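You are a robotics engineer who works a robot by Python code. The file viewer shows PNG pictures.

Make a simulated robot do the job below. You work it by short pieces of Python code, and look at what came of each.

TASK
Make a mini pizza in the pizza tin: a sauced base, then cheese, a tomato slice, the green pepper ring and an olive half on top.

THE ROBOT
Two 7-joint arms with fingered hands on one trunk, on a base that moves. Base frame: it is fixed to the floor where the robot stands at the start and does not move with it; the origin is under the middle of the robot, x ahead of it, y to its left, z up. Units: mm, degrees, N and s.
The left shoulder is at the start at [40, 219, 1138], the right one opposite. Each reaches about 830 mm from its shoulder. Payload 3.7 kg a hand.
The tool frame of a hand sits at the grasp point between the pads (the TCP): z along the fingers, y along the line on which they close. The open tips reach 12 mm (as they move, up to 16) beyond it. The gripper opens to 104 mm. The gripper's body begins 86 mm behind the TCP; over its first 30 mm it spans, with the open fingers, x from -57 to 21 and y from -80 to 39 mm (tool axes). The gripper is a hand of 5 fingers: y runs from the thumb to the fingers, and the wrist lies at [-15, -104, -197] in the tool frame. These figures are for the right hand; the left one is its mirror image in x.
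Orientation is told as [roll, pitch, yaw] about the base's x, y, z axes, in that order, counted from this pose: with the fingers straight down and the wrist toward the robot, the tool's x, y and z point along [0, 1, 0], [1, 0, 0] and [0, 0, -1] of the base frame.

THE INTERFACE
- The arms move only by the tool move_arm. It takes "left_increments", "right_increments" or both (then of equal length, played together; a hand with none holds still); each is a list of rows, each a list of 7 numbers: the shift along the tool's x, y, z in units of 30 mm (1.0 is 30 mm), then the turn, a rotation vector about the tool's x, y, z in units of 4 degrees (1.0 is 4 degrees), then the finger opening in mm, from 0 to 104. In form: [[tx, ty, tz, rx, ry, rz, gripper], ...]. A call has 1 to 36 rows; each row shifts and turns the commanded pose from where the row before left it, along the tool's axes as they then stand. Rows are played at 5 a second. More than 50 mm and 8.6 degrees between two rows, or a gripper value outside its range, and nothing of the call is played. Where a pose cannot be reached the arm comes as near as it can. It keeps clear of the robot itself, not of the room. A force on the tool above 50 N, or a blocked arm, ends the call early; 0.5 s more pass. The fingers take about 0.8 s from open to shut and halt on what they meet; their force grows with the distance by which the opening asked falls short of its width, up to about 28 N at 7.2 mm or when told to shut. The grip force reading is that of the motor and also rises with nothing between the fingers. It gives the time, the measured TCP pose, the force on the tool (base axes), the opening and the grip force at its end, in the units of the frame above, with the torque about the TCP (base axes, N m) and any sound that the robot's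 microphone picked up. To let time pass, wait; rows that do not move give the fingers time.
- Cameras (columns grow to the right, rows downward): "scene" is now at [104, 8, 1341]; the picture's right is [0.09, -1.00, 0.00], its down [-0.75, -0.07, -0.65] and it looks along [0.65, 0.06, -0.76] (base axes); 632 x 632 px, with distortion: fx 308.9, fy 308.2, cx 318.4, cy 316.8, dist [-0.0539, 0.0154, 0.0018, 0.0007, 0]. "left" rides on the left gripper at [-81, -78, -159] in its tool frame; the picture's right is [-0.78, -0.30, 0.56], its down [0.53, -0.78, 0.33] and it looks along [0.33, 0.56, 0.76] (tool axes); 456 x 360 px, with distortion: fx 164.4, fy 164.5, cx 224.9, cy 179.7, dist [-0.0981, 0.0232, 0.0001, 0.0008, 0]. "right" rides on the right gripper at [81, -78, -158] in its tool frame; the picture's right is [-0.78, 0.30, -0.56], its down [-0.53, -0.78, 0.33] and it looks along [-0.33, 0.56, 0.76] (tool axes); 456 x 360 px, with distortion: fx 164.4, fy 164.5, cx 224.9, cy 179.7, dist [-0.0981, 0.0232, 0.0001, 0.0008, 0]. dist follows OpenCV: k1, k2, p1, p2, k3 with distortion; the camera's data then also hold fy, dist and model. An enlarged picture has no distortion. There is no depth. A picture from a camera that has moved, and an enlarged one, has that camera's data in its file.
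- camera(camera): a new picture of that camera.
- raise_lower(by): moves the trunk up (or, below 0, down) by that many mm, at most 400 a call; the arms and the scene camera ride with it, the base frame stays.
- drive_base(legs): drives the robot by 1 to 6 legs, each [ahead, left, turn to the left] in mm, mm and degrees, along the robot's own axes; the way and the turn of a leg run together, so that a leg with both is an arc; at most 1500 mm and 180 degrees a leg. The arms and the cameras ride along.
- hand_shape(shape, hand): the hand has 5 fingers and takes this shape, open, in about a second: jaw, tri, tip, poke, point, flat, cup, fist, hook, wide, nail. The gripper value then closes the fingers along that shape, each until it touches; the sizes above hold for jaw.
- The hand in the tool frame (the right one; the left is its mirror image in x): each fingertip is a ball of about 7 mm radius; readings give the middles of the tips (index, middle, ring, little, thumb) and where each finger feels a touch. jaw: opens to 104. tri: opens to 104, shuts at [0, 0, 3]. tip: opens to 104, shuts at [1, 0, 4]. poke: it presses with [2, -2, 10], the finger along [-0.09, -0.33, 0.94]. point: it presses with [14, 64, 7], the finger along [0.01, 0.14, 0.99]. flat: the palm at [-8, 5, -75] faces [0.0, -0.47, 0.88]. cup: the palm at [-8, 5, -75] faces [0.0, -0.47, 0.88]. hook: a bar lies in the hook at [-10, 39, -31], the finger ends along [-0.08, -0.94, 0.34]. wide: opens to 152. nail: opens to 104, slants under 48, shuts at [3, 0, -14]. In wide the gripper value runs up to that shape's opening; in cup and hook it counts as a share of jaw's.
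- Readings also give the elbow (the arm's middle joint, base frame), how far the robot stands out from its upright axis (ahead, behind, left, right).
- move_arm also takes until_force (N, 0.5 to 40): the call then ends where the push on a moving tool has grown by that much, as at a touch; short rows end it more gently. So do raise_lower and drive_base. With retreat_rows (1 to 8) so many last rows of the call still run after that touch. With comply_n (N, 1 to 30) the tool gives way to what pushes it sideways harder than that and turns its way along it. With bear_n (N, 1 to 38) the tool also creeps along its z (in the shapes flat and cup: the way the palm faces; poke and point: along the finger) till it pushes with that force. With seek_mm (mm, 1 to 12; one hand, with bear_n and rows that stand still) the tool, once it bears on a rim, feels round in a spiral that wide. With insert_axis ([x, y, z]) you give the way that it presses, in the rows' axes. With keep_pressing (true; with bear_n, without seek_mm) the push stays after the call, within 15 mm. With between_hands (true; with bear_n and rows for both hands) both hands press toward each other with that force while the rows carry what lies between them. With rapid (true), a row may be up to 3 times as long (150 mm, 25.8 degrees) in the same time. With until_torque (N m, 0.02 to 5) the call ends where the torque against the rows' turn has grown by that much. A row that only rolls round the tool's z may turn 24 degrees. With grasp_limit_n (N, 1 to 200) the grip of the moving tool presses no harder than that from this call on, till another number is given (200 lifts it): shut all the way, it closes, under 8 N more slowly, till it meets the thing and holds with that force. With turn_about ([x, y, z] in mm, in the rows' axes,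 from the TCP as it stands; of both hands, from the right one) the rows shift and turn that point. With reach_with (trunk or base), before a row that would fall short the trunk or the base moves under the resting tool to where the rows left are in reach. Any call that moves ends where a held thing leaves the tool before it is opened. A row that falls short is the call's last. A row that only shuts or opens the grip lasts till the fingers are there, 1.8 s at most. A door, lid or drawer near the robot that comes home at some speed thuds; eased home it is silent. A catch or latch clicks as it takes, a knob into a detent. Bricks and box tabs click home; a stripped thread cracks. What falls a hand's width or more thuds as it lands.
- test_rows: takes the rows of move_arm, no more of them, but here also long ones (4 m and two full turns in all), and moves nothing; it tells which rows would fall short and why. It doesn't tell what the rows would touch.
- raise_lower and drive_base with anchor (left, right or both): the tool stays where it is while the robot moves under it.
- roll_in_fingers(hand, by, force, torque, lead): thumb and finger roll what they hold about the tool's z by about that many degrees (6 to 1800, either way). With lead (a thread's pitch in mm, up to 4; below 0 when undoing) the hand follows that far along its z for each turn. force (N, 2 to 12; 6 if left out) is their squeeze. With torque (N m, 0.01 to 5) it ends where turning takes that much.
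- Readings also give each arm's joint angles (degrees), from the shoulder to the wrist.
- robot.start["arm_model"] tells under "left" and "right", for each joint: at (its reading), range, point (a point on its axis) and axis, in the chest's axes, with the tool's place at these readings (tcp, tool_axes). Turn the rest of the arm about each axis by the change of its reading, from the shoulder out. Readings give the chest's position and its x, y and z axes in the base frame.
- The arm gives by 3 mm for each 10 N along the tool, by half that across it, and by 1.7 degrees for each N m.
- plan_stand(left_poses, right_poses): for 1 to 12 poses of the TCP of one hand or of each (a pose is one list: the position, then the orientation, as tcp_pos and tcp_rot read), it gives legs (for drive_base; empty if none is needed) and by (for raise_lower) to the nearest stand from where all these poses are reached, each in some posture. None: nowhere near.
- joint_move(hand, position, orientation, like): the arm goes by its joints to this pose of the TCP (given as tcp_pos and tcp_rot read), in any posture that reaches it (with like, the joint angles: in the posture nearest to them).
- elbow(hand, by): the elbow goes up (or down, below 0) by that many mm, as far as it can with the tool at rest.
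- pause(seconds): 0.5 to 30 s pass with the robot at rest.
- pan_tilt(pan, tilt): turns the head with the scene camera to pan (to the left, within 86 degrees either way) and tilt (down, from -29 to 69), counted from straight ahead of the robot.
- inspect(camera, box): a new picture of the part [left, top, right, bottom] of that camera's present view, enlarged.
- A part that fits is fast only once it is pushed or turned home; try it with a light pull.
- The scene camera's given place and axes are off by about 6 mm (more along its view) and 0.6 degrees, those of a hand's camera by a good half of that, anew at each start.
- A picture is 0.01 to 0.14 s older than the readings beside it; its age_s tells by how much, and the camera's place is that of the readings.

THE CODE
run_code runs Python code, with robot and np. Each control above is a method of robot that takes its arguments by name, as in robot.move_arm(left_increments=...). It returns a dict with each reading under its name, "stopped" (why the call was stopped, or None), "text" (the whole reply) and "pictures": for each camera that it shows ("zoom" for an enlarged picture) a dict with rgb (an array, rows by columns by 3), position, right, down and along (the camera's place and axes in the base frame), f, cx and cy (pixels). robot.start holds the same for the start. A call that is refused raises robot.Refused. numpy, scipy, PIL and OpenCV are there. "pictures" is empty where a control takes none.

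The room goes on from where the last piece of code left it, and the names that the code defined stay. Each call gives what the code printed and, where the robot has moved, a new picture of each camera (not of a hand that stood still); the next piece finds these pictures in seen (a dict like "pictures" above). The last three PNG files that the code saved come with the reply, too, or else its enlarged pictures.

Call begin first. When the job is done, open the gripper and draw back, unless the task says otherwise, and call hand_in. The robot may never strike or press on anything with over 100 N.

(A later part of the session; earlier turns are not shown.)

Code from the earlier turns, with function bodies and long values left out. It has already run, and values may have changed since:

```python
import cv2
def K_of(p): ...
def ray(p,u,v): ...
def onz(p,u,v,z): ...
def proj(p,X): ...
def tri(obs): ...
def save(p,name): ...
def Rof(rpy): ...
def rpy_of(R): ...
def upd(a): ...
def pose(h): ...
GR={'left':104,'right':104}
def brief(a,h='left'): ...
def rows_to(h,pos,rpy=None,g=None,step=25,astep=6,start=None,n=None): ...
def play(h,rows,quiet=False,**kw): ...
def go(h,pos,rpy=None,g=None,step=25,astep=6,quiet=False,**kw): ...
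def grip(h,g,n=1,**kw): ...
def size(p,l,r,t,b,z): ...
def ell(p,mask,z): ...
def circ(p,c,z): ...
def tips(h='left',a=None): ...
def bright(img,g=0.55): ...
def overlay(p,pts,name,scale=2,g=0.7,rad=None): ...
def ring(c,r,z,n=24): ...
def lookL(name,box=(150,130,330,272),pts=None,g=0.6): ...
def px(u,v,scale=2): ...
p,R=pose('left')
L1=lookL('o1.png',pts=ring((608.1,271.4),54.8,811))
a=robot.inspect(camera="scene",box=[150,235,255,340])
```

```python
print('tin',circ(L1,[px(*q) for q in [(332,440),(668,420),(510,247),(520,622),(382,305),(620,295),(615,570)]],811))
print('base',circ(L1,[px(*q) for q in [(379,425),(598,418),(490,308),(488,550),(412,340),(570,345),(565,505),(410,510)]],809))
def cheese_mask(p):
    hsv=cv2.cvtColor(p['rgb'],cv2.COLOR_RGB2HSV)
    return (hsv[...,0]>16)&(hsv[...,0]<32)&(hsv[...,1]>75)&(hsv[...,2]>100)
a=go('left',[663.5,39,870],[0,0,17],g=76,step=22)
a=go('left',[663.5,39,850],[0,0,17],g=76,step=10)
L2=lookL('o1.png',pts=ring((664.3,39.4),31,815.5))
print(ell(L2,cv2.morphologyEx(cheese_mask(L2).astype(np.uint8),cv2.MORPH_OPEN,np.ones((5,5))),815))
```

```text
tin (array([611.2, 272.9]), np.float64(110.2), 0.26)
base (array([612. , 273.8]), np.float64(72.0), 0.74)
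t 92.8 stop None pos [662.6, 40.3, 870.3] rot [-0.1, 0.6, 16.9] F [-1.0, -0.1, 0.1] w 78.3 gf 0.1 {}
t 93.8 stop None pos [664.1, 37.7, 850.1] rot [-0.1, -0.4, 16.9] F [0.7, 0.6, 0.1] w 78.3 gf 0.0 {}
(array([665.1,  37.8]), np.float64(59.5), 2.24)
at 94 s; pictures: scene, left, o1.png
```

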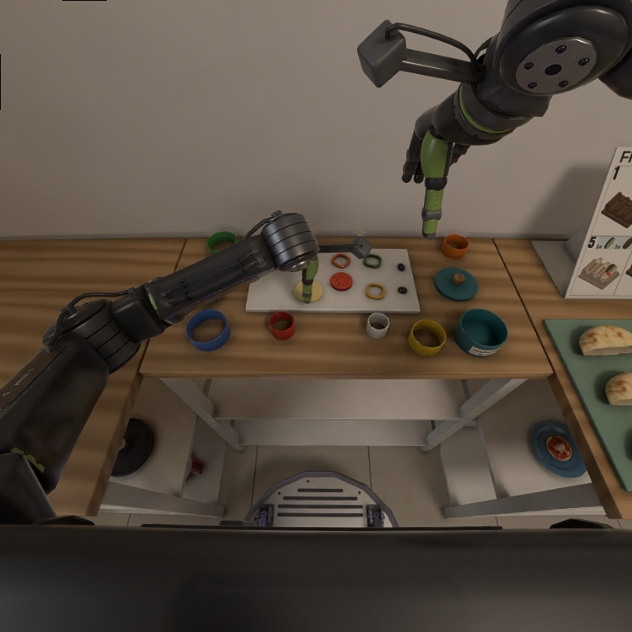

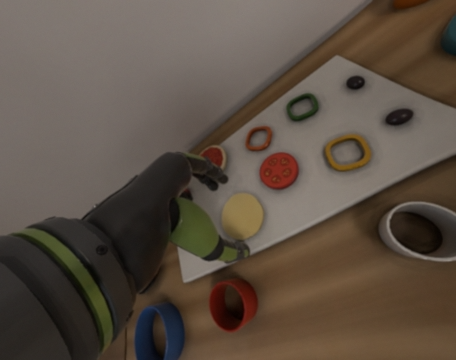

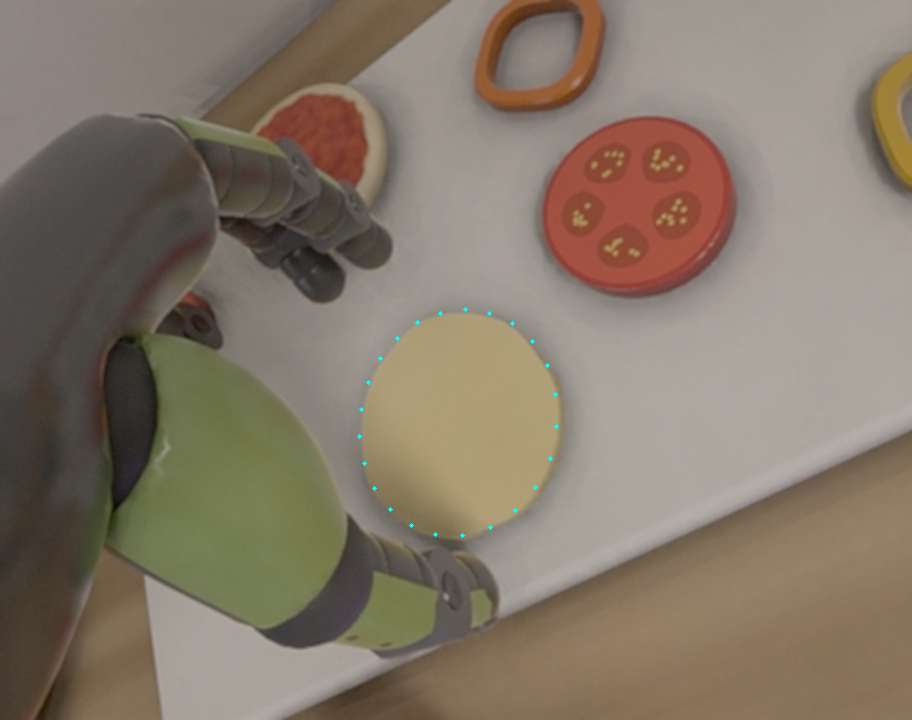

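```python
PZ=np.array([611.6,273.3])
a=go('left',[664,38.5,832],[0,0,17],g=72,step=6,until_force=2)
if not a['stopped']:
    a=go('left',[664,38.5,820],[0,0,17],g=72,step=1.2,until_force=2)
print(a['left_fingertips'])
a=grip('left',72,n=3,bear_n=2)
L2=lookL('o1.png',box=(175,155,295,275))
a=grip('left',64,n=2,bear_n=2,grasp_limit_n=4)
print(a['left_fingertips'])
L2=lookL('o2.png',box=(175,155,295,275))
```

```text
t 95.0 stop None pos [663.4, 39.5, 832.1] rot [0.0, 0.2, 16.7] F [-0.5, 0.8, -0.2] w 72.0 gf 0.0 {}
t 97.5 stop stopped in row 10 (left hand): the force on the tool changed by as much as was asked; the commanded pose now lies on the row's line, as far along as the tool got pos [664.2, 38.1, 823.3] rot [0.1, 0.0, 17.0] F [0.1, -0.3, 1.2] w 71.9 gf 0.1 {'left_touch': [None, [12.8, 43.1, 12.1], None, None, None]}
[[-8.2, 42.8, 3.9], [9.4, 42.7, 4.4], [24.6, -6.3, -54.5], [35.2, -7.7, -61.4], [0.2, -43.6, 3.8]]
t 98.2 stop None pos [664.2, 38.0, 823.1] rot [0.1, -0.2, 16.9] F [0.0, -0.3, 2.0] w 72.2 gf 0.1 {'left_mean force': [-0.24, -0.16, 0.79], 'left_touch': [None, [10.7, 43.1, 11.5], None, None, None], 'right_mean force': [-0.03, 0.12, 0.12]}
t 99.5 stop None pos [663.3, 37.9, 824.4] rot [0.1, 0.0, 16.9] F [0.0, -0.3, 2.0] w 57.0 gf 0.8 {'left_mean force': [0.14, 0.2, 2.57], 'left_touch': [None, [12.7, 35.2, 12.3], None, None, [-4.6, -40.7, 11.9]], 'right_mean force': [-0.09, -0.37, -0.04]}
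[[-8.2, 33.8, 4.0], [9.2, 35.8, 3.2], [24.7, -6.1, -60.0], [37.2, -6.5, -66.1], [-0.6, -36.7, 2.6]]
at 100 s; pictures: scene, left, o1.png, o2.png
```

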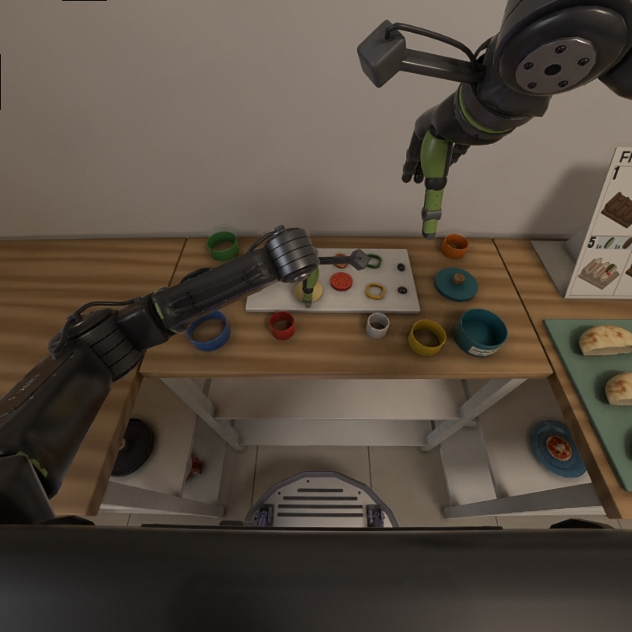

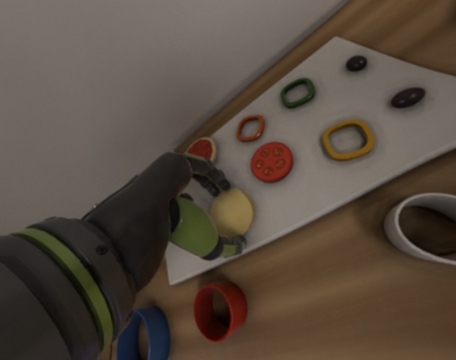

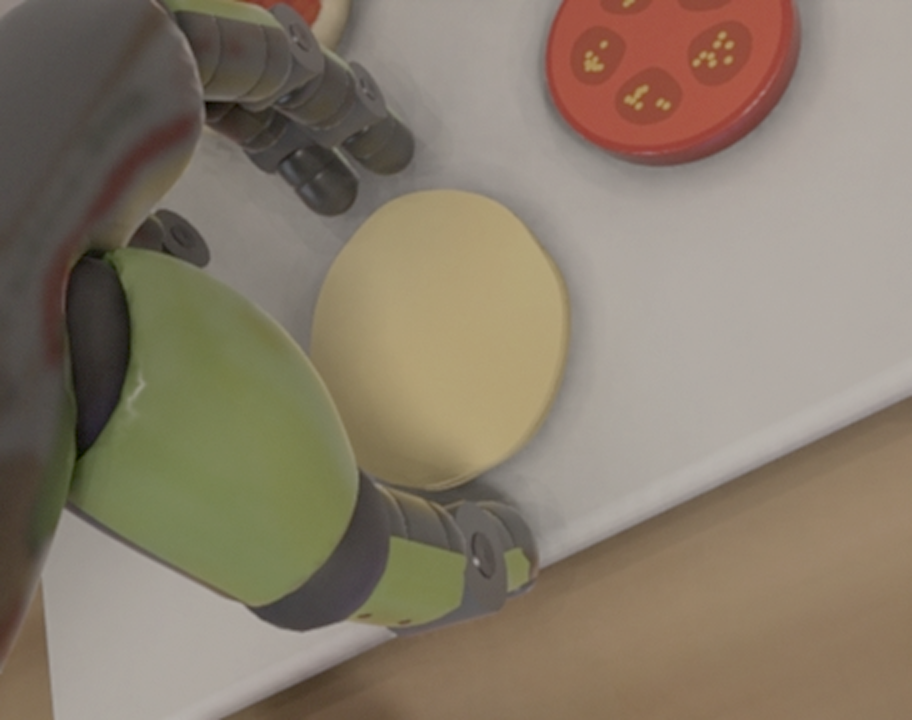

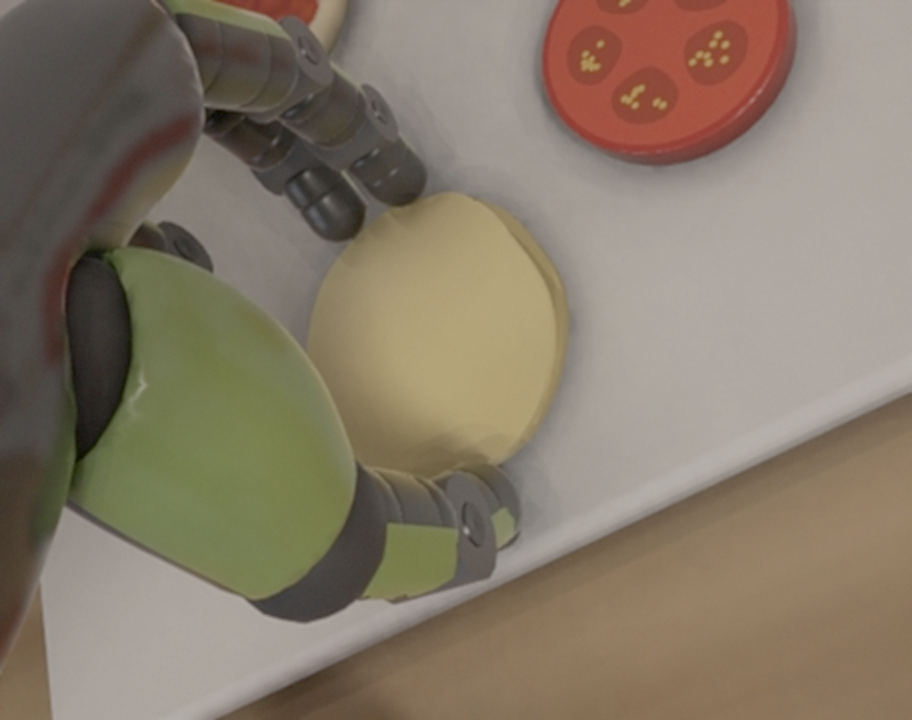

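```python
a=robot.inspect(camera="scene",box=[275,258,345,328]);overlay(a['pictures']['zoom'],[],'o1.png',scale=1.4)
L2=lookL('o2.png',box=(200,180,276,250),g=0.9)
a=robot.camera(camera='right');p=a['pictures']['right'];q=proj(p,[664,38,815])[0];print(q)
a=robot.inspect(camera="right",box=[int(q[0]-38),int(q[1]-30),int(q[0]+38),int(q[1]+30)]);overlay(a['pictures']['zoom'],[],'o3.png',scale=2)
```

```text
[125.1 173.1]
at 100 s; pictures: o1.png, o2.png, o3.png
```

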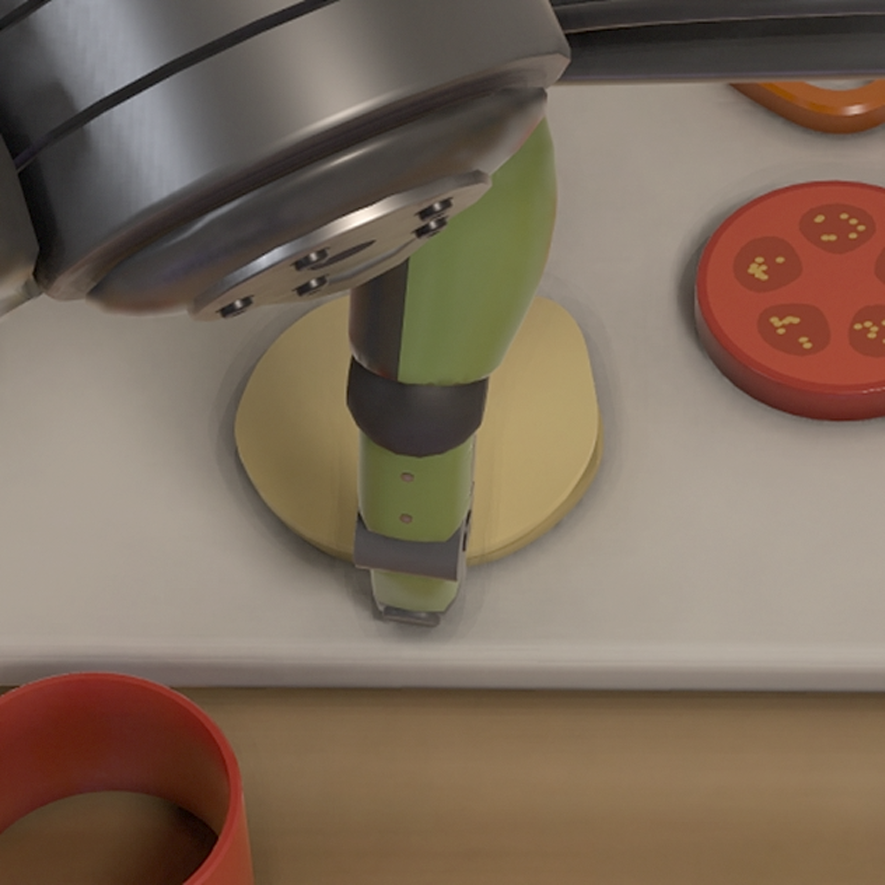

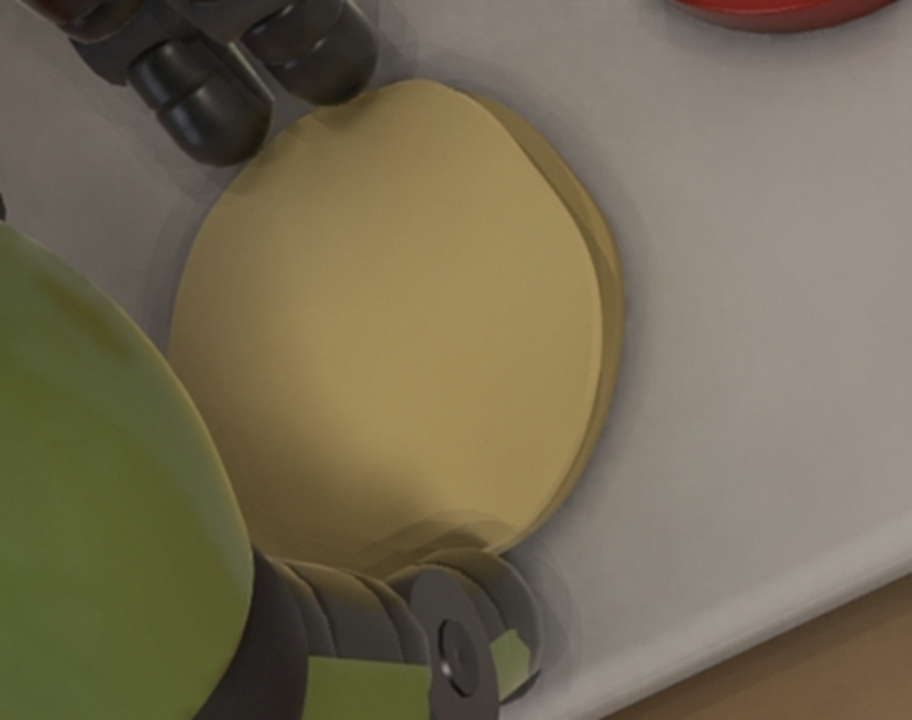

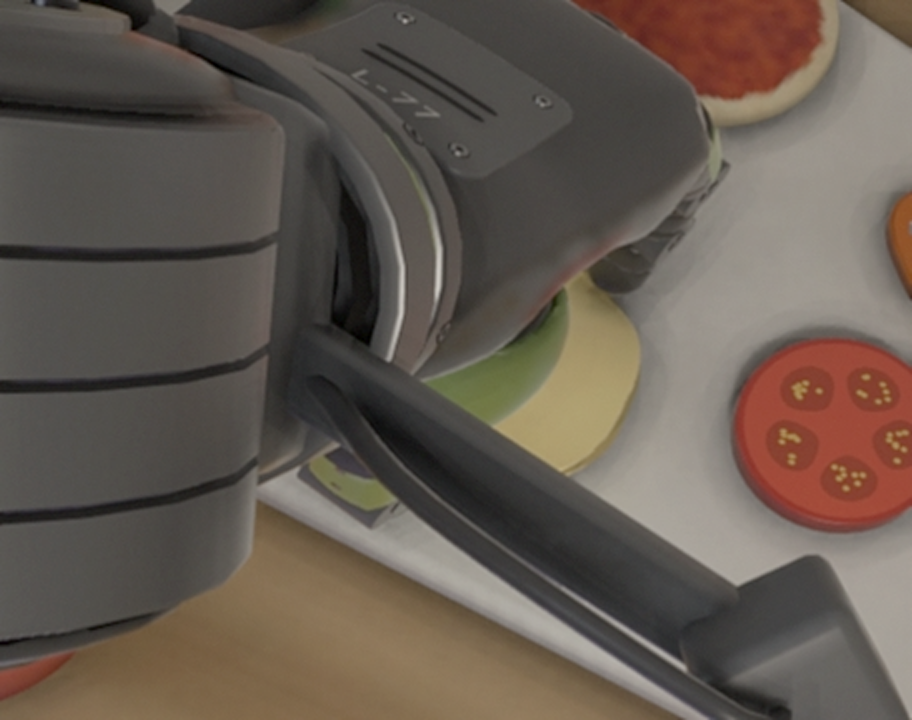

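```python
GR['left']=64
a=play('left',[[0,0,-0.5/30,0,0,0,64],[0,0,-0.5/30,0,0,0,60],[0,0,0,0,0,0,56],[0,0,0,0,0,0,52]],grasp_limit_n=4)
print(a['left_fingertips'])
L2=lookL('o2.png',box=(200,180,276,250),g=0.8)
a=robot.inspect(camera="scene",box=[275,258,345,328]);overlay(a['pictures']['zoom'],[],'o1.png',scale=1.2)
```

```text
t 101.0 stop None pos [662.7, 38.9, 825.0] rot [0.1, -0.1, 16.9] F [0.4, -0.3, 0.3] w 48.6 gf 0.5 {'left_mean force': [-0.31, -0.01, 0.13], 'right_mean force': [0.03, 0.0, 0.17]}
[[-9.4, 31.3, 4.4], [9.1, 32.1, 3.8], [25.3, -7.1, -59.3], [36.3, -7.9, -64.6], [0.1, -29.7, 2.7]]
at 101 s; pictures: scene, left, o2.png, o1.png
```

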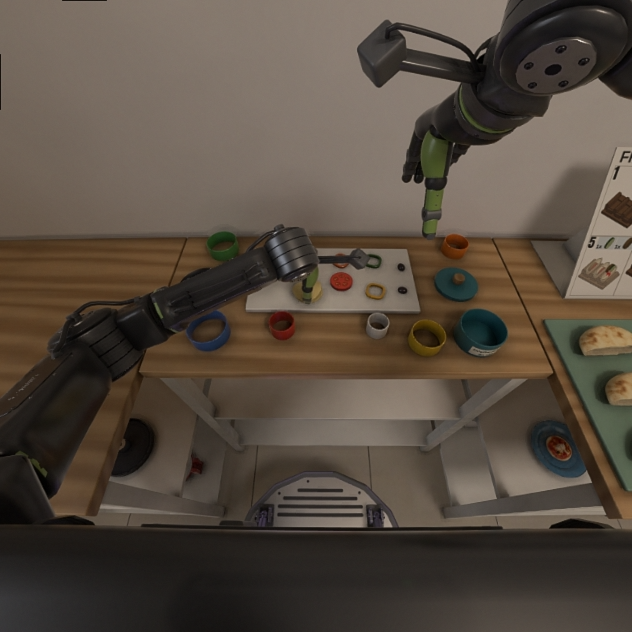

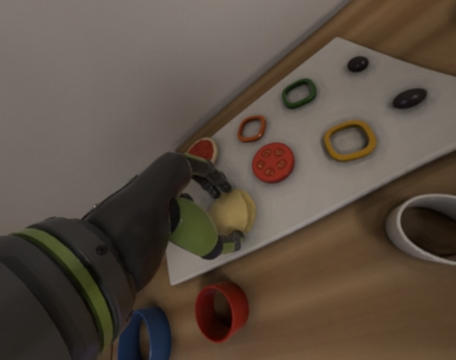

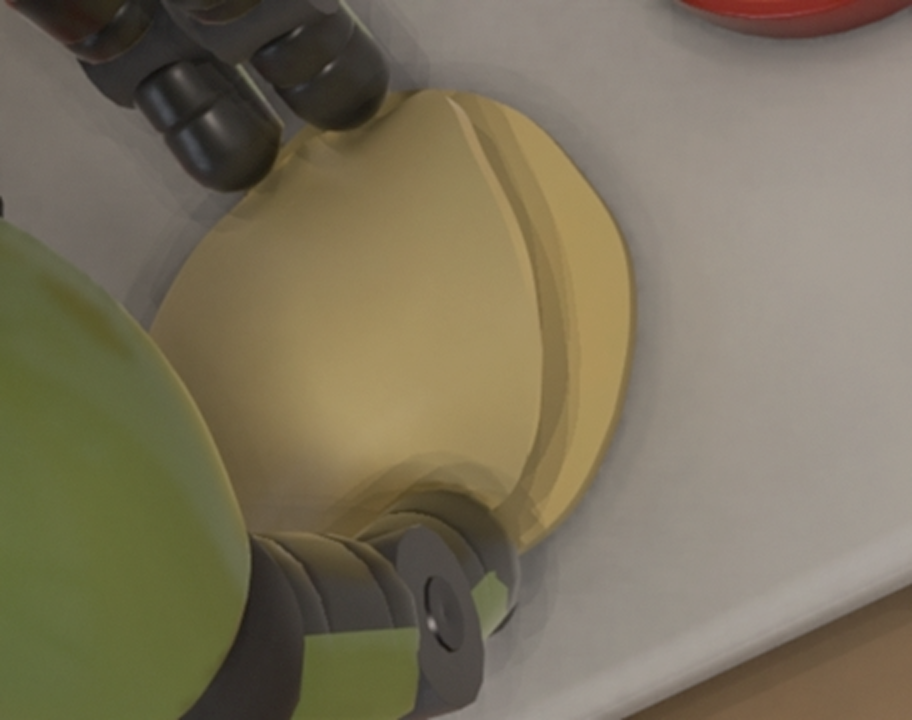

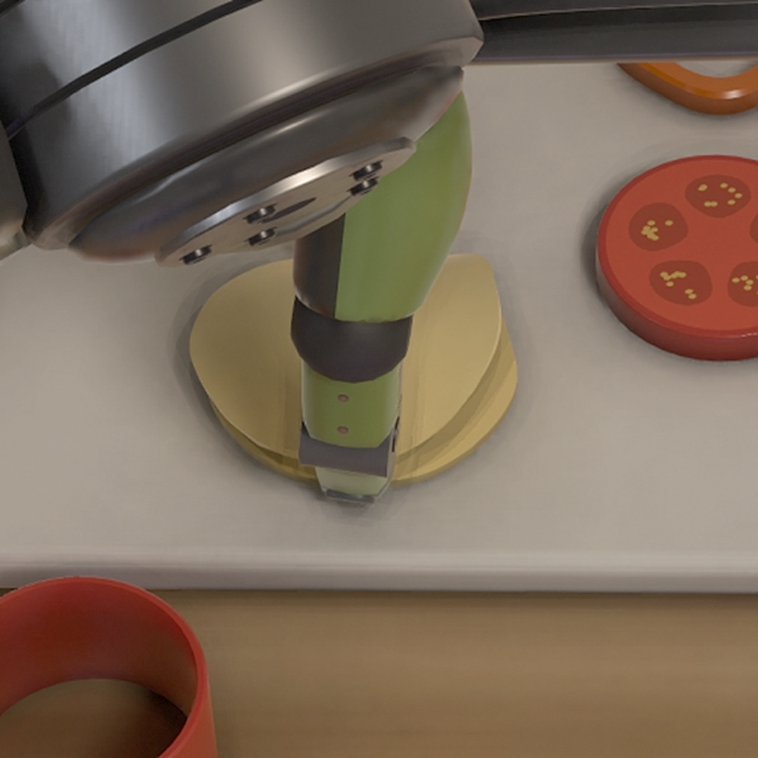

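```python
a=play('left',[[0,0,-0.4/30,0,0,0,48],[0,0,-0.4/30,0,0,0,44],[0,0,0,0,0,0,40],[0,0,0,0,0,0,36]],grasp_limit_n=4)
print(a['left_fingertips'])
L2=lookL('o2.png',box=(200,180,276,250),g=0.8)
a=robot.inspect(camera="scene",box=[275,258,345,328]);overlay(a['pictures']['zoom'],[],'o1.png',scale=1.2)
```

```text
t 102.5 stop None pos [662.8, 38.8, 825.2] rot [0.1, -0.1, 16.9] F [-0.2, 0.7, 0.5] w 35.7 gf 3.5 {'left_mean force': [-0.21, 0.1, 0.54], 'right_mean force': [0.22, -0.2, -0.26]}
[[-9.3, 24.2, 3.8], [9.2, 25.9, 4.0], [25.1, -5.9, -61.8], [36.1, -7.0, -66.2], [-0.3, -23.0, 2.4]]
at 103 s; pictures: scene, left, o2.png, o1.png
```

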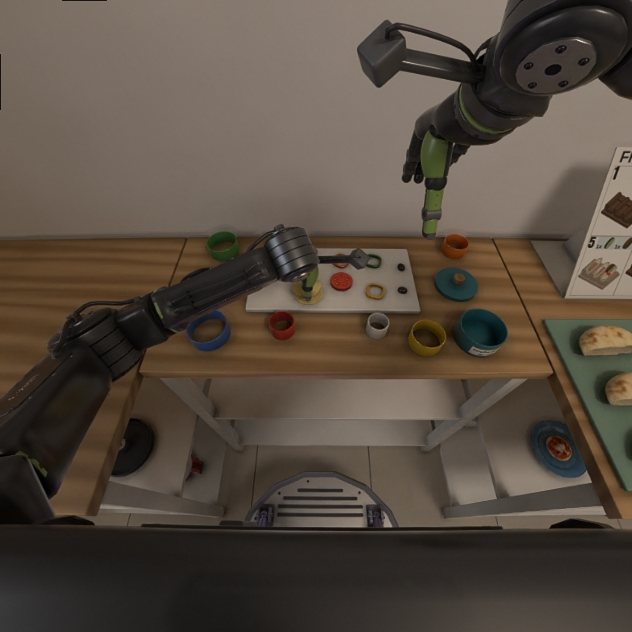

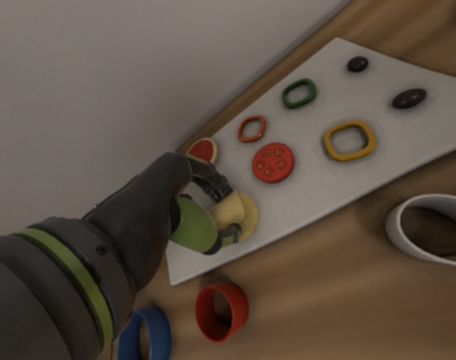

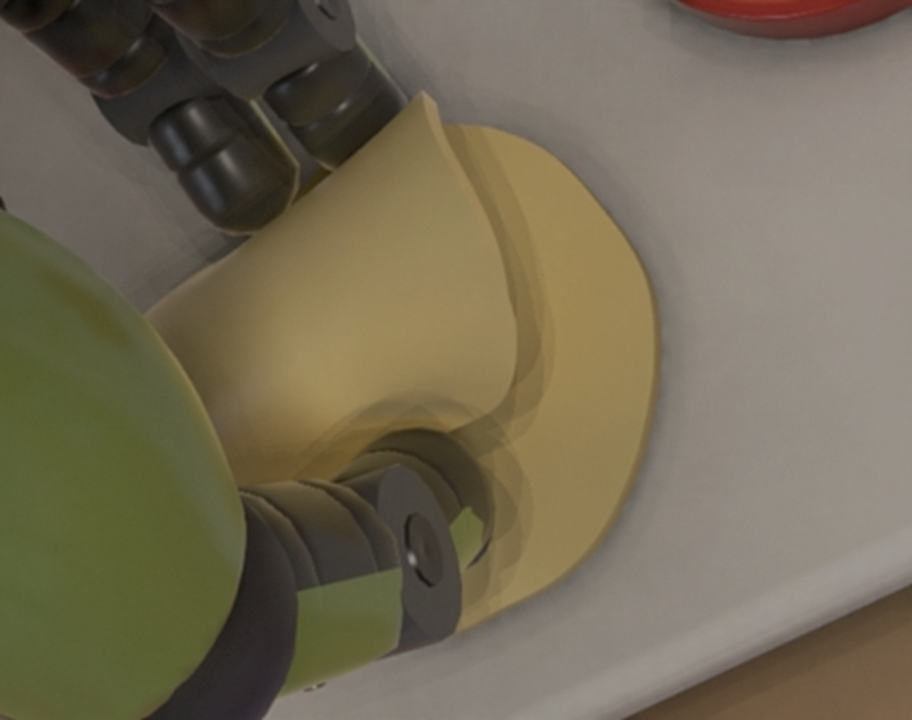

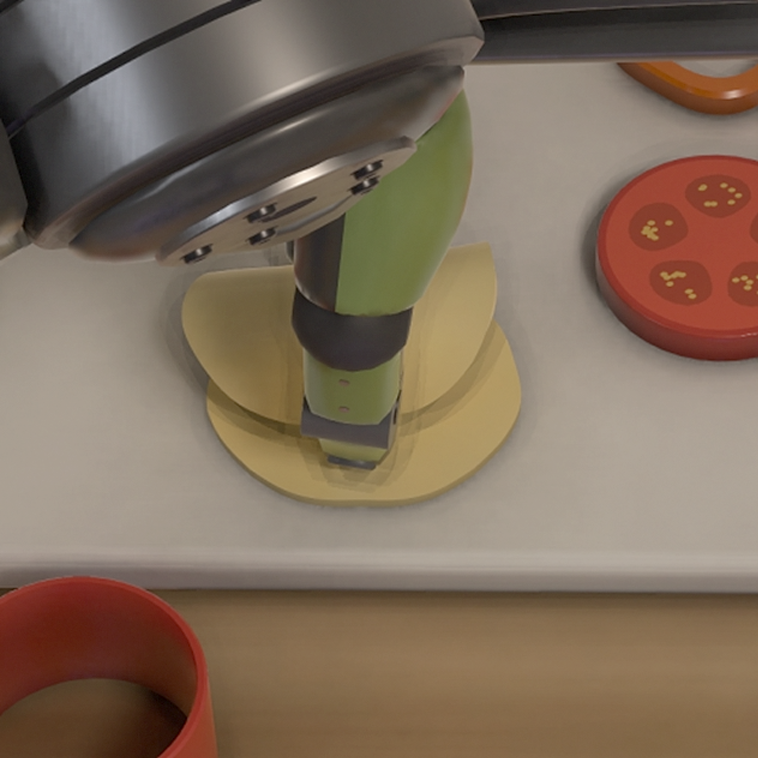

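```python
p,R=pose('left')
a=go('left',p+[0,0,14],step=2,grasp_limit_n=4)
print(a['left_fingertips'])
L2=lookL('o2.png',box=(195,175,285,265),g=0.8)
a=robot.inspect(camera="scene",box=[275,258,345,328]);overlay(a['pictures']['zoom'],[],'o1.png',scale=1.2)
```

```text
t 104.3 stop None pos [664.4, 38.4, 839.4] rot [0.1, -0.1, 16.9] F [0.3, -0.3, -0.9] w 31.6 gf 0.9 {}
[[-9.9, 21.7, 3.5], [8.6, 24.0, 3.5], [24.9, -6.9, -55.7], [36.2, -7.4, -63.0], [0.2, -24.0, 3.5]]
at 104 s; pictures: scene, left, o2.png, o1.png
```

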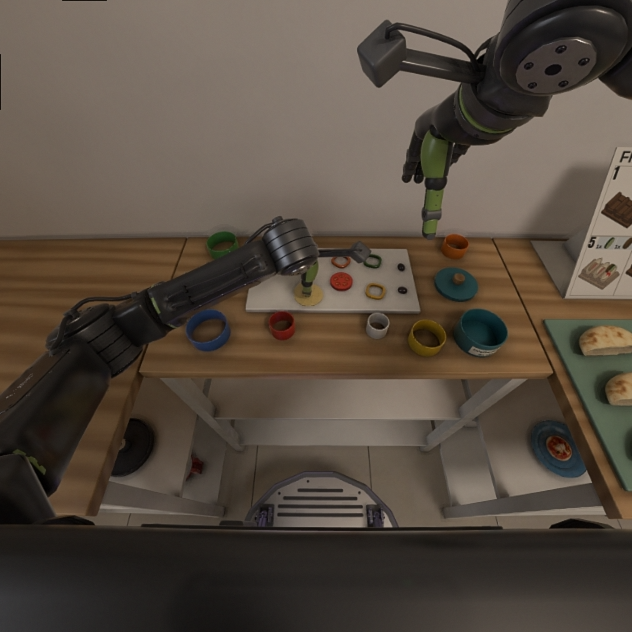

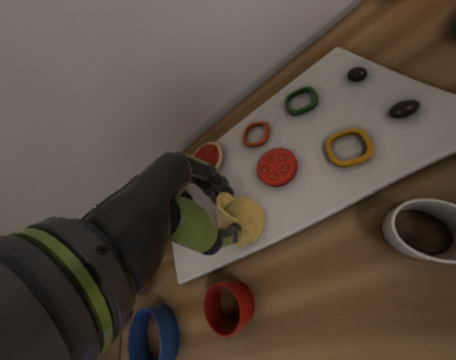

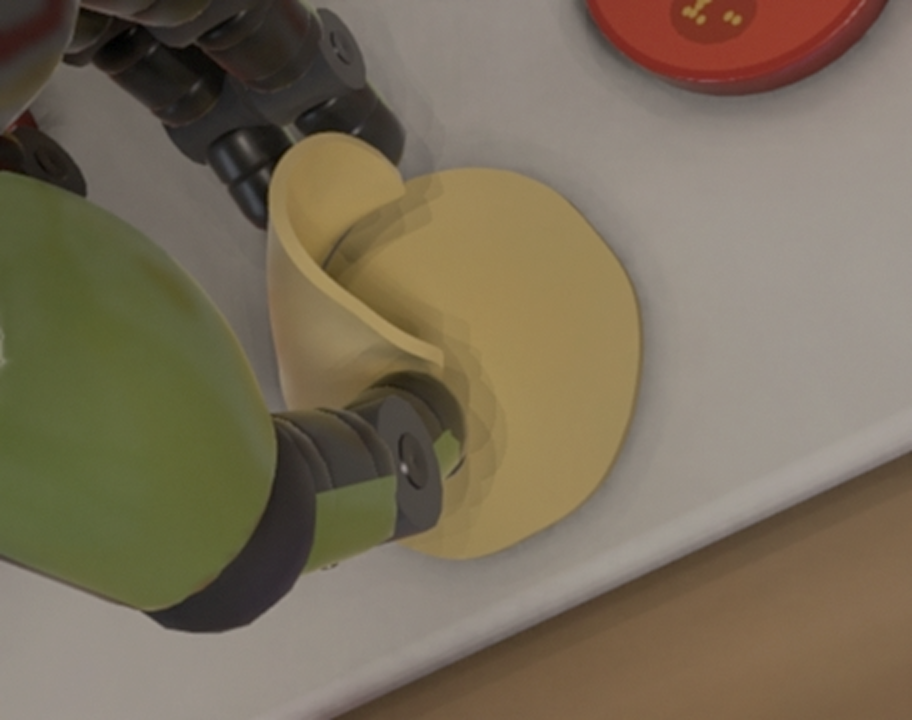

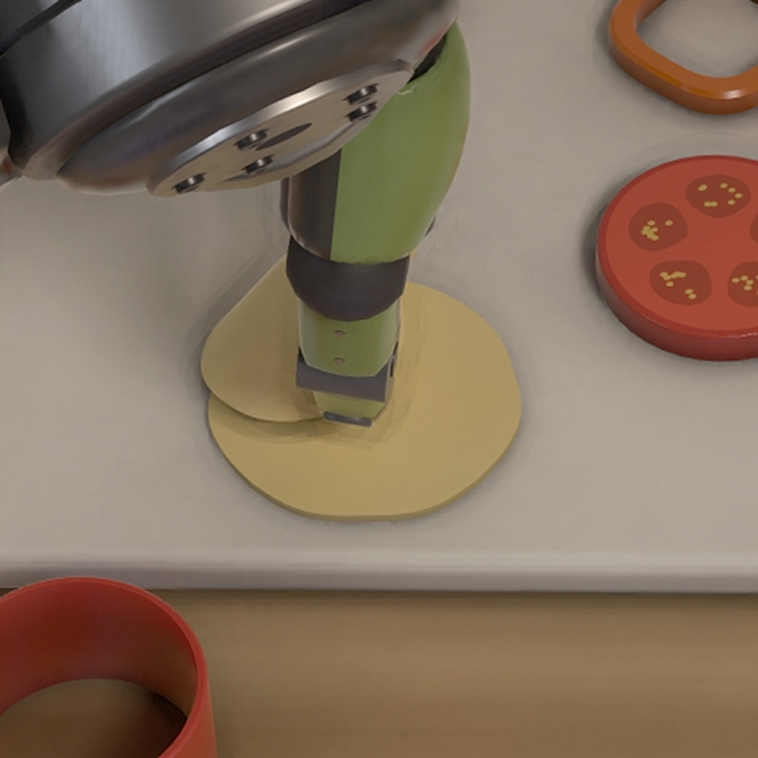

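```python
a=go('left',[663.6,38.6,827],step=1.5,grasp_limit_n=4)
print(a['left_fingertips'])
L2=lookL('o2.png',box=(195,175,285,265),g=0.8)
a=robot.inspect(camera="scene",box=[275,258,345,328]);overlay(a['pictures']['zoom'],[],'o1.png',scale=1.2)
```

```text
t 106.4 stop None pos [664.0, 37.4, 827.6] rot [0.1, -0.1, 16.9] F [0.7, -0.6, 1.2] w 31.6 gf 0.4 {}
[[-9.9, 21.7, 3.5], [8.6, 24.0, 3.5], [24.9, -6.9, -55.7], [36.2, -7.4, -63.0], [0.2, -24.0, 3.5]]
at 106 s; pictures: scene, left, o2.png, o1.png
```

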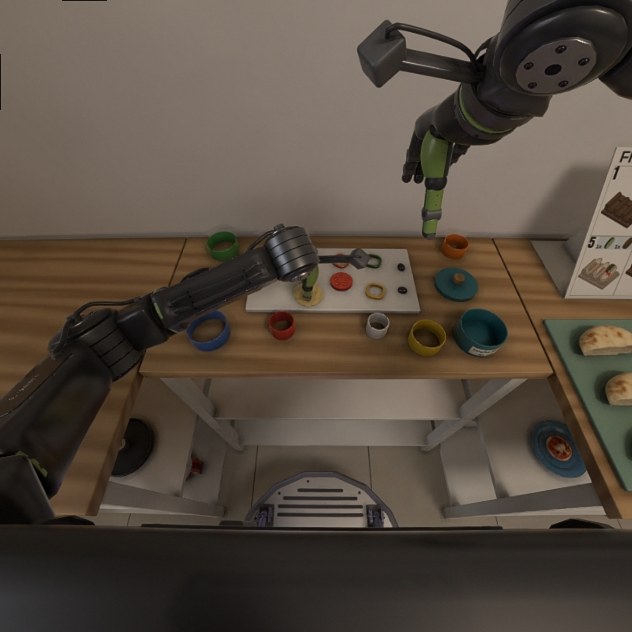

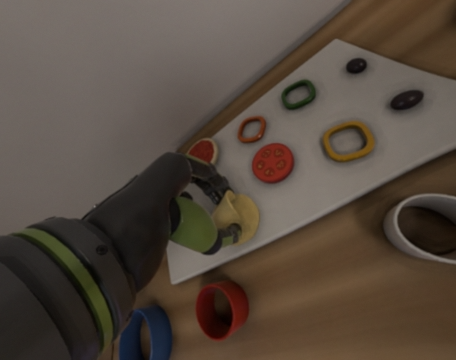

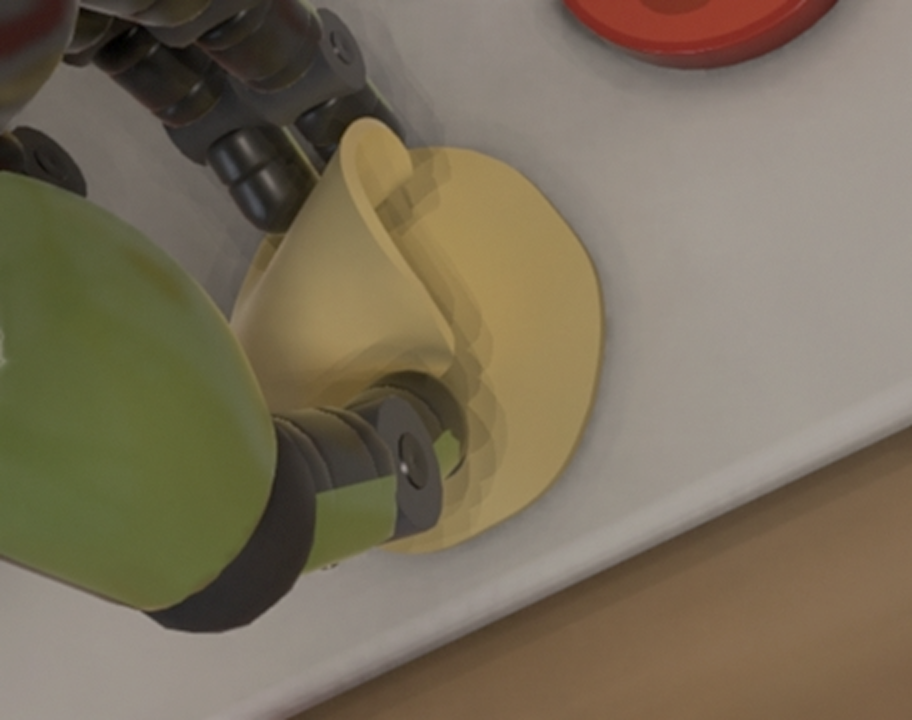

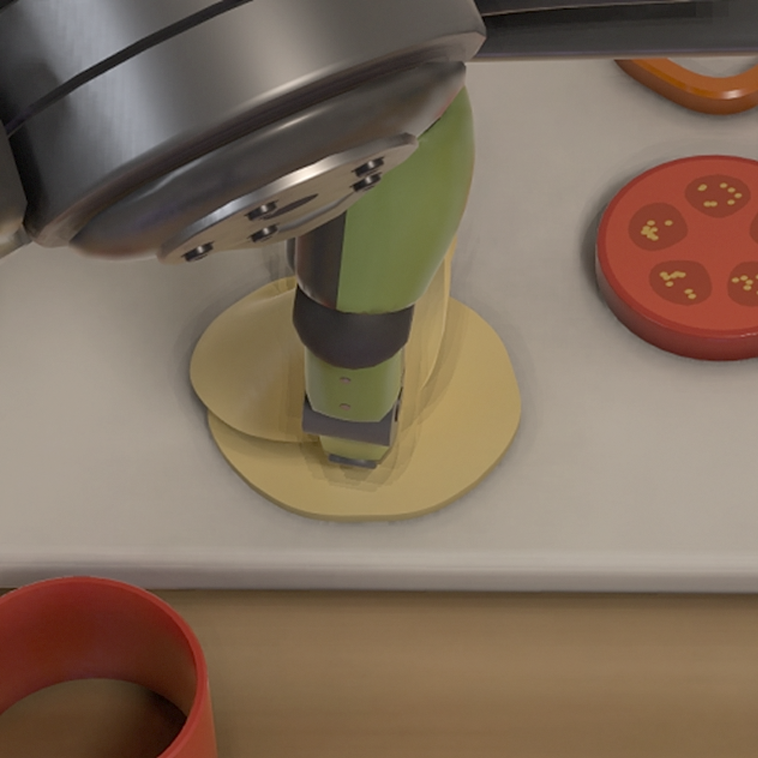

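```python
a=play('left',[[0,0,0.6/30,0,0,0,36],[0,0,0.6/30,0,0,0,36]],grasp_limit_n=3)
L2=lookL('o3.png',box=(195,175,285,265),g=0.8)
a=play('left',[[0,0,0,0,0,0,32],[0,0,-0.3/30,0,0,0,28],[0,0,-0.3/30,0,0,0,24],[0,0,0,0,0,0,20],[0,0,0,0,0,0,16]],grasp_limit_n=3)
print(a['left_fingertips'])
L2=lookL('o2.png',box=(195,175,285,265),g=0.8)
a=robot.inspect(camera="scene",box=[275,258,345,328]);overlay(a['pictures']['zoom'],[],'o1.png',scale=1.2)
```

```text
t 107.0 stop None pos [664.0, 37.4, 827.5] rot [0.0, -0.1, 17.0] F [0.7, -0.8, 2.6] w 32.0 gf 0.5 {}
t 108.5 stop None pos [663.8, 39.3, 826.1] rot [0.1, 0.0, 17.0] F [1.1, 0.8, 2.8] w 24.6 gf 2.8 {'left_mean force': [1.34, 0.18, 2.42], 'right_mean force': [-0.1, -0.12, 0.08]}
[[-8.6, 17.0, 3.8], [9.3, 18.9, 2.9], [25.2, -6.4, -59.7], [36.5, -7.9, -66.1], [0.5, -16.3, 2.3]]
at 109 s; pictures: scene, left, o3.png, o2.png, o1.png
```

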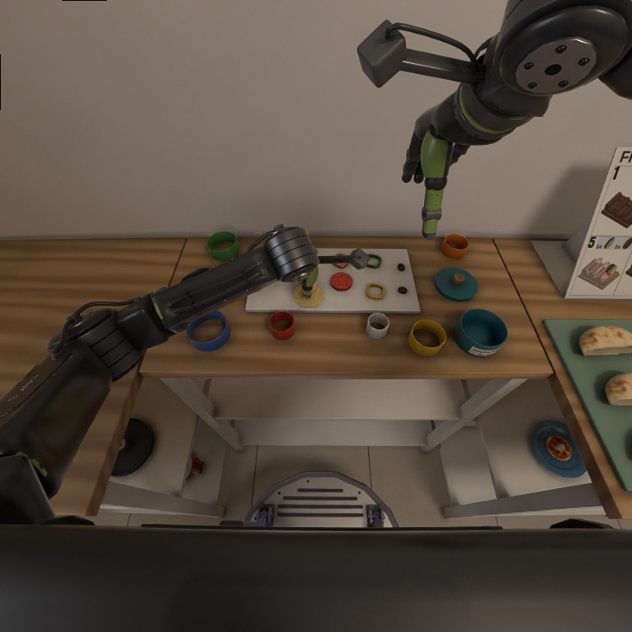

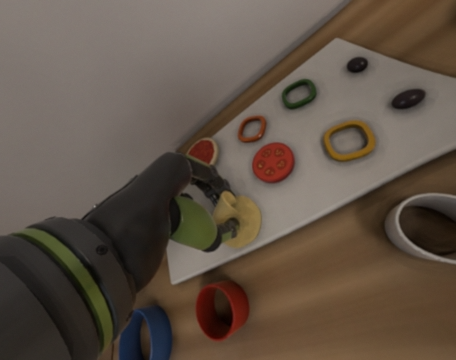

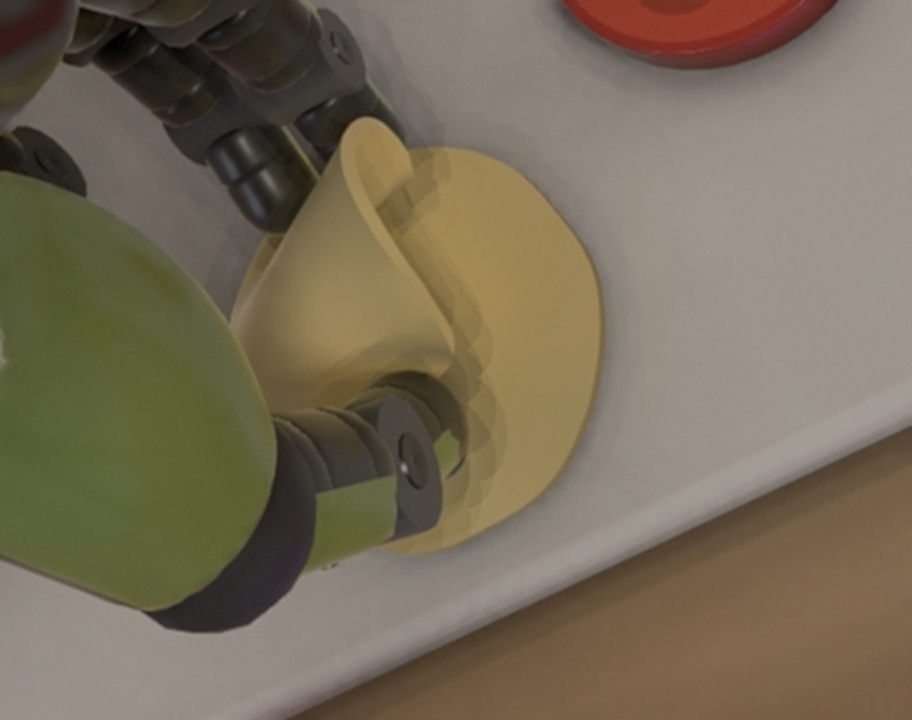

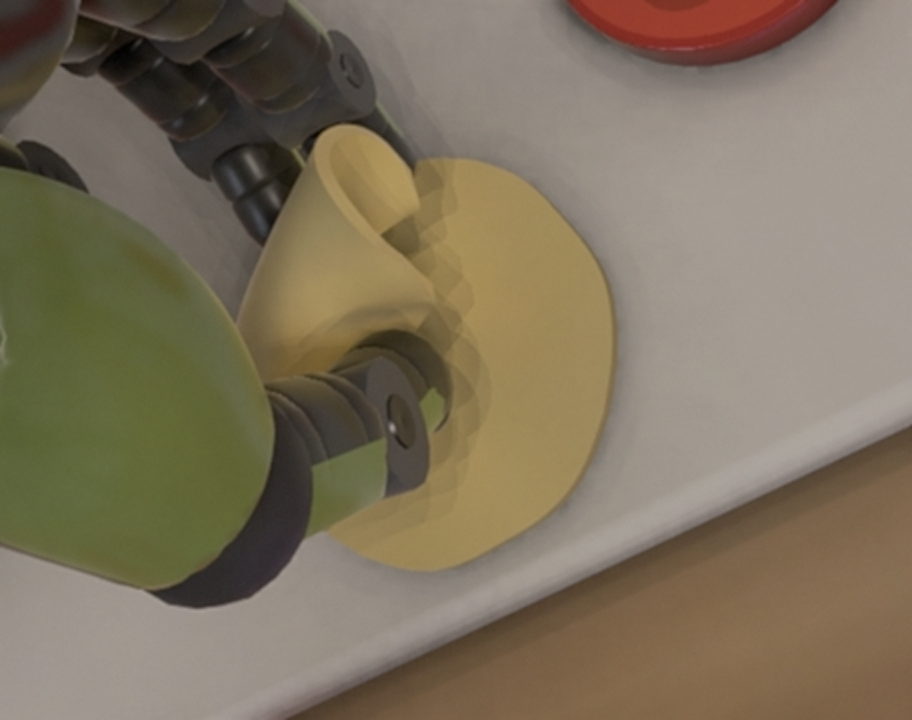

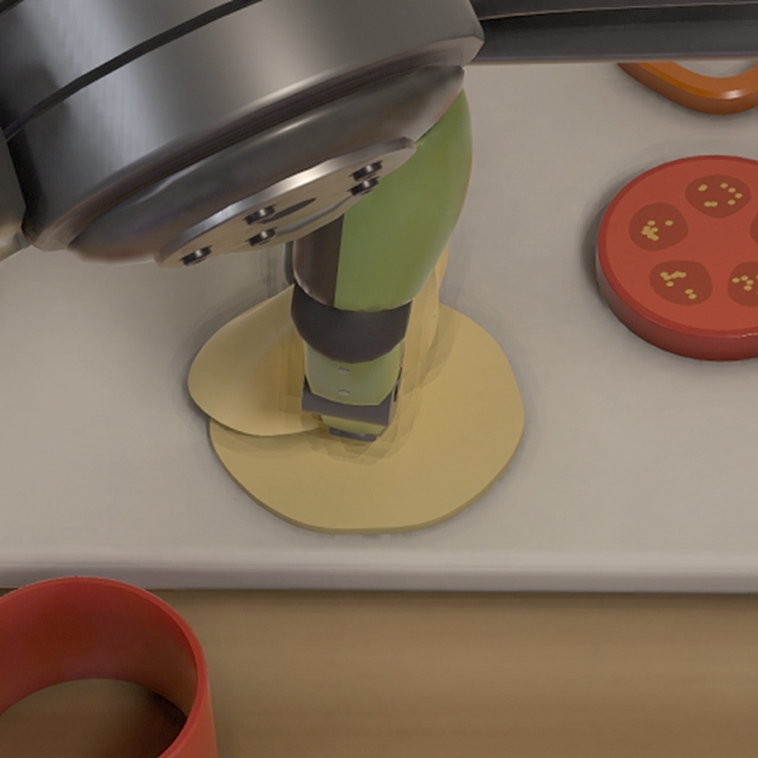

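```python
a=play('left',[[0,0,-0.7/30,0,0,0,16],[0,0,-0.7/30,0,0,0,16],[0,0,-0.7/30,0,0,0,12],[0,0,-0.4/30,0,0,0,8],[0,0,0,0,0,0,4],[0,0,0,0,0,0,0]],grasp_limit_n=3)
print(a['left_fingertips'])
L2=lookL('o2.png',box=(195,175,285,265),g=0.8)
a=robot.inspect(camera="scene",box=[275,258,345,328]);overlay(a['pictures']['zoom'],[],'o1.png',scale=1.2)
```

```text
t 110.5 stop None pos [662.7, 38.7, 827.8] rot [0.0, 0.0, 17.0] F [-0.5, 0.3, 0.6] w 14.4 gf 2.7 {'left_mean force': [-0.06, -0.08, -0.06], 'right_mean force': [0.48, 0.37, -0.15]}
[[-8.8, 14.5, 3.5], [9.6, 13.3, 4.4], [24.7, -6.3, -61.3], [36.5, -7.9, -66.1], [-1.0, -13.2, 1.7]]
at 110 s; pictures: scene, left, o2.png, o1.png
```

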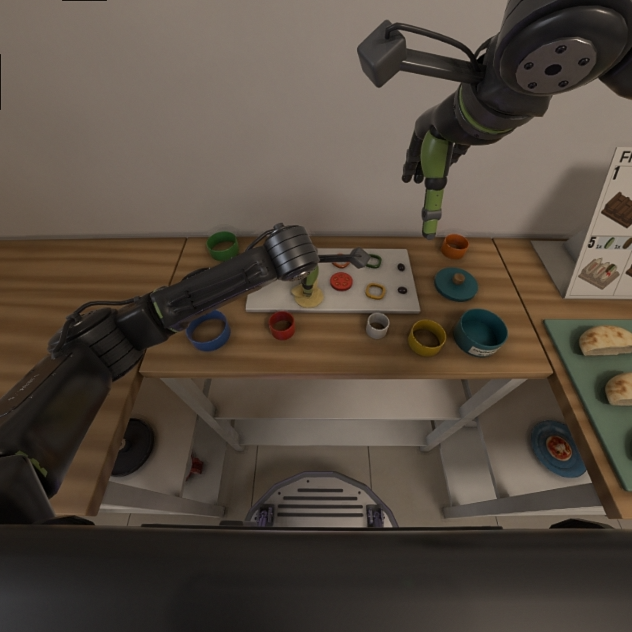

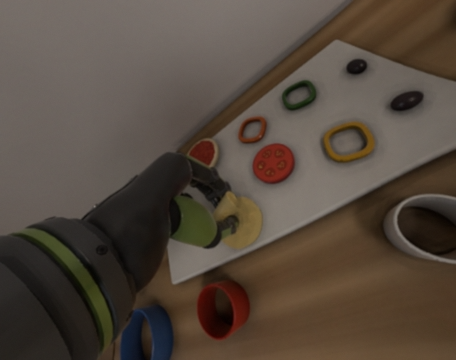

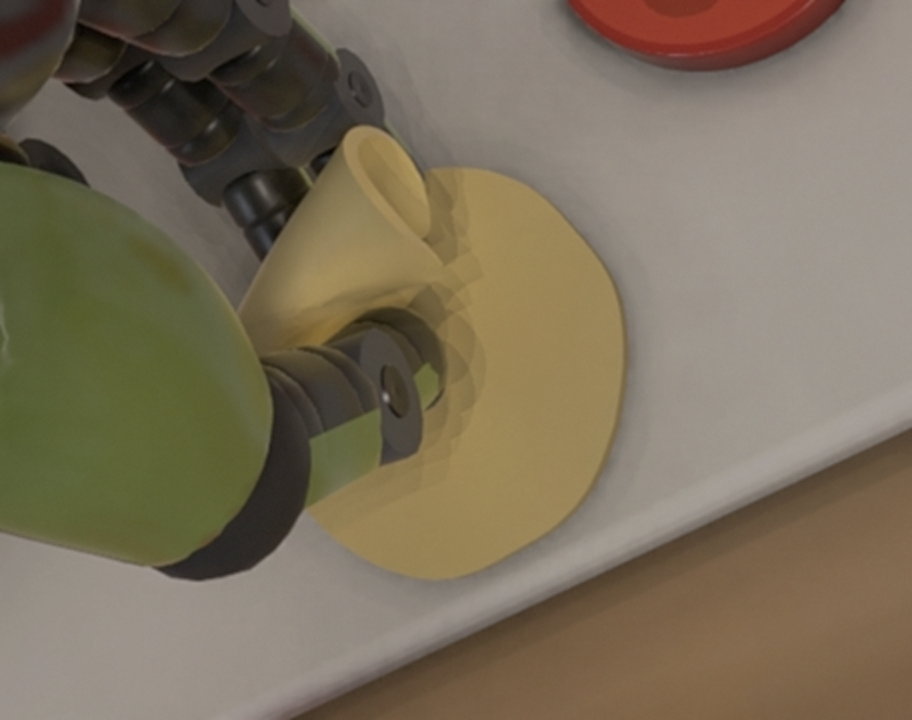

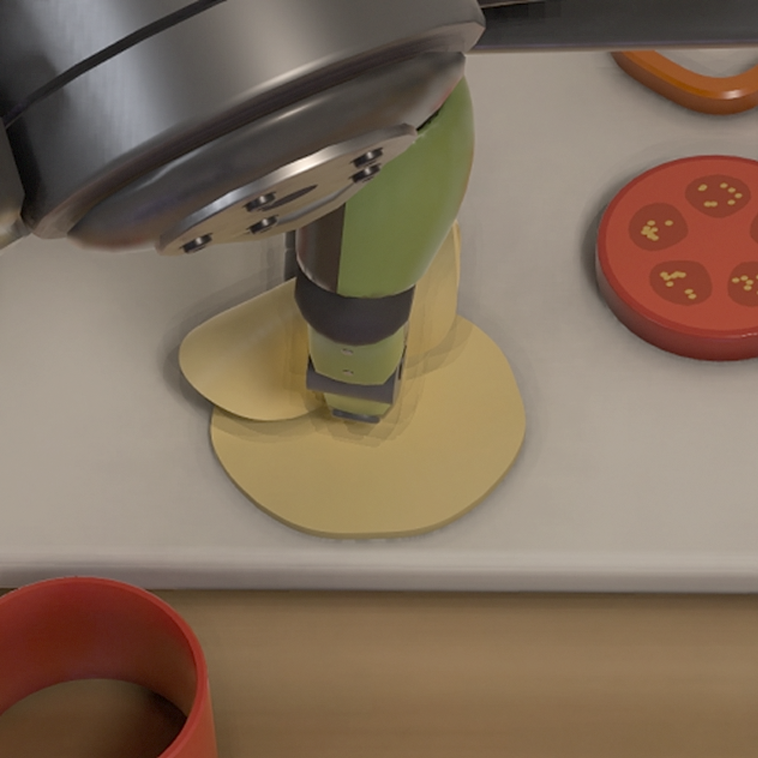

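```python
p,R=pose('left')
a=go('left',p+[0,0,12],step=2,grasp_limit_n=3)
L2=lookL('o3.png',box=(195,175,285,265),g=0.8)
a=go('left',p+[0,0,32],step=4,grasp_limit_n=3)
print(a['left_fingertips'])
L2=lookL('o2.png',box=(195,175,285,265),g=0.8)
a=robot.inspect(camera="scene",box=[275,250,345,320]);overlay(a['pictures']['zoom'],[],'o1.png',scale=1.2)
```

```text
t 112.0 stop None pos [662.4, 38.5, 841.2] rot [0.0, 0.0, 17.0] F [-0.6, 0.5, 0.0] w 13.5 gf 3.2 {}
t 113.5 stop None pos [664.2, 38.2, 859.9] rot [0.0, 0.0, 17.0] F [-0.8, -0.1, -0.1] w 13.5 gf 3.4 {}
[[-8.9, 11.0, 1.7], [8.7, 13.3, 2.7], [24.7, -6.3, -61.3], [36.5, -7.9, -66.1], [-0.9, -10.4, 2.4]]
at 113 s; pictures: scene, left, o3.png, o2.png, o1.png
```

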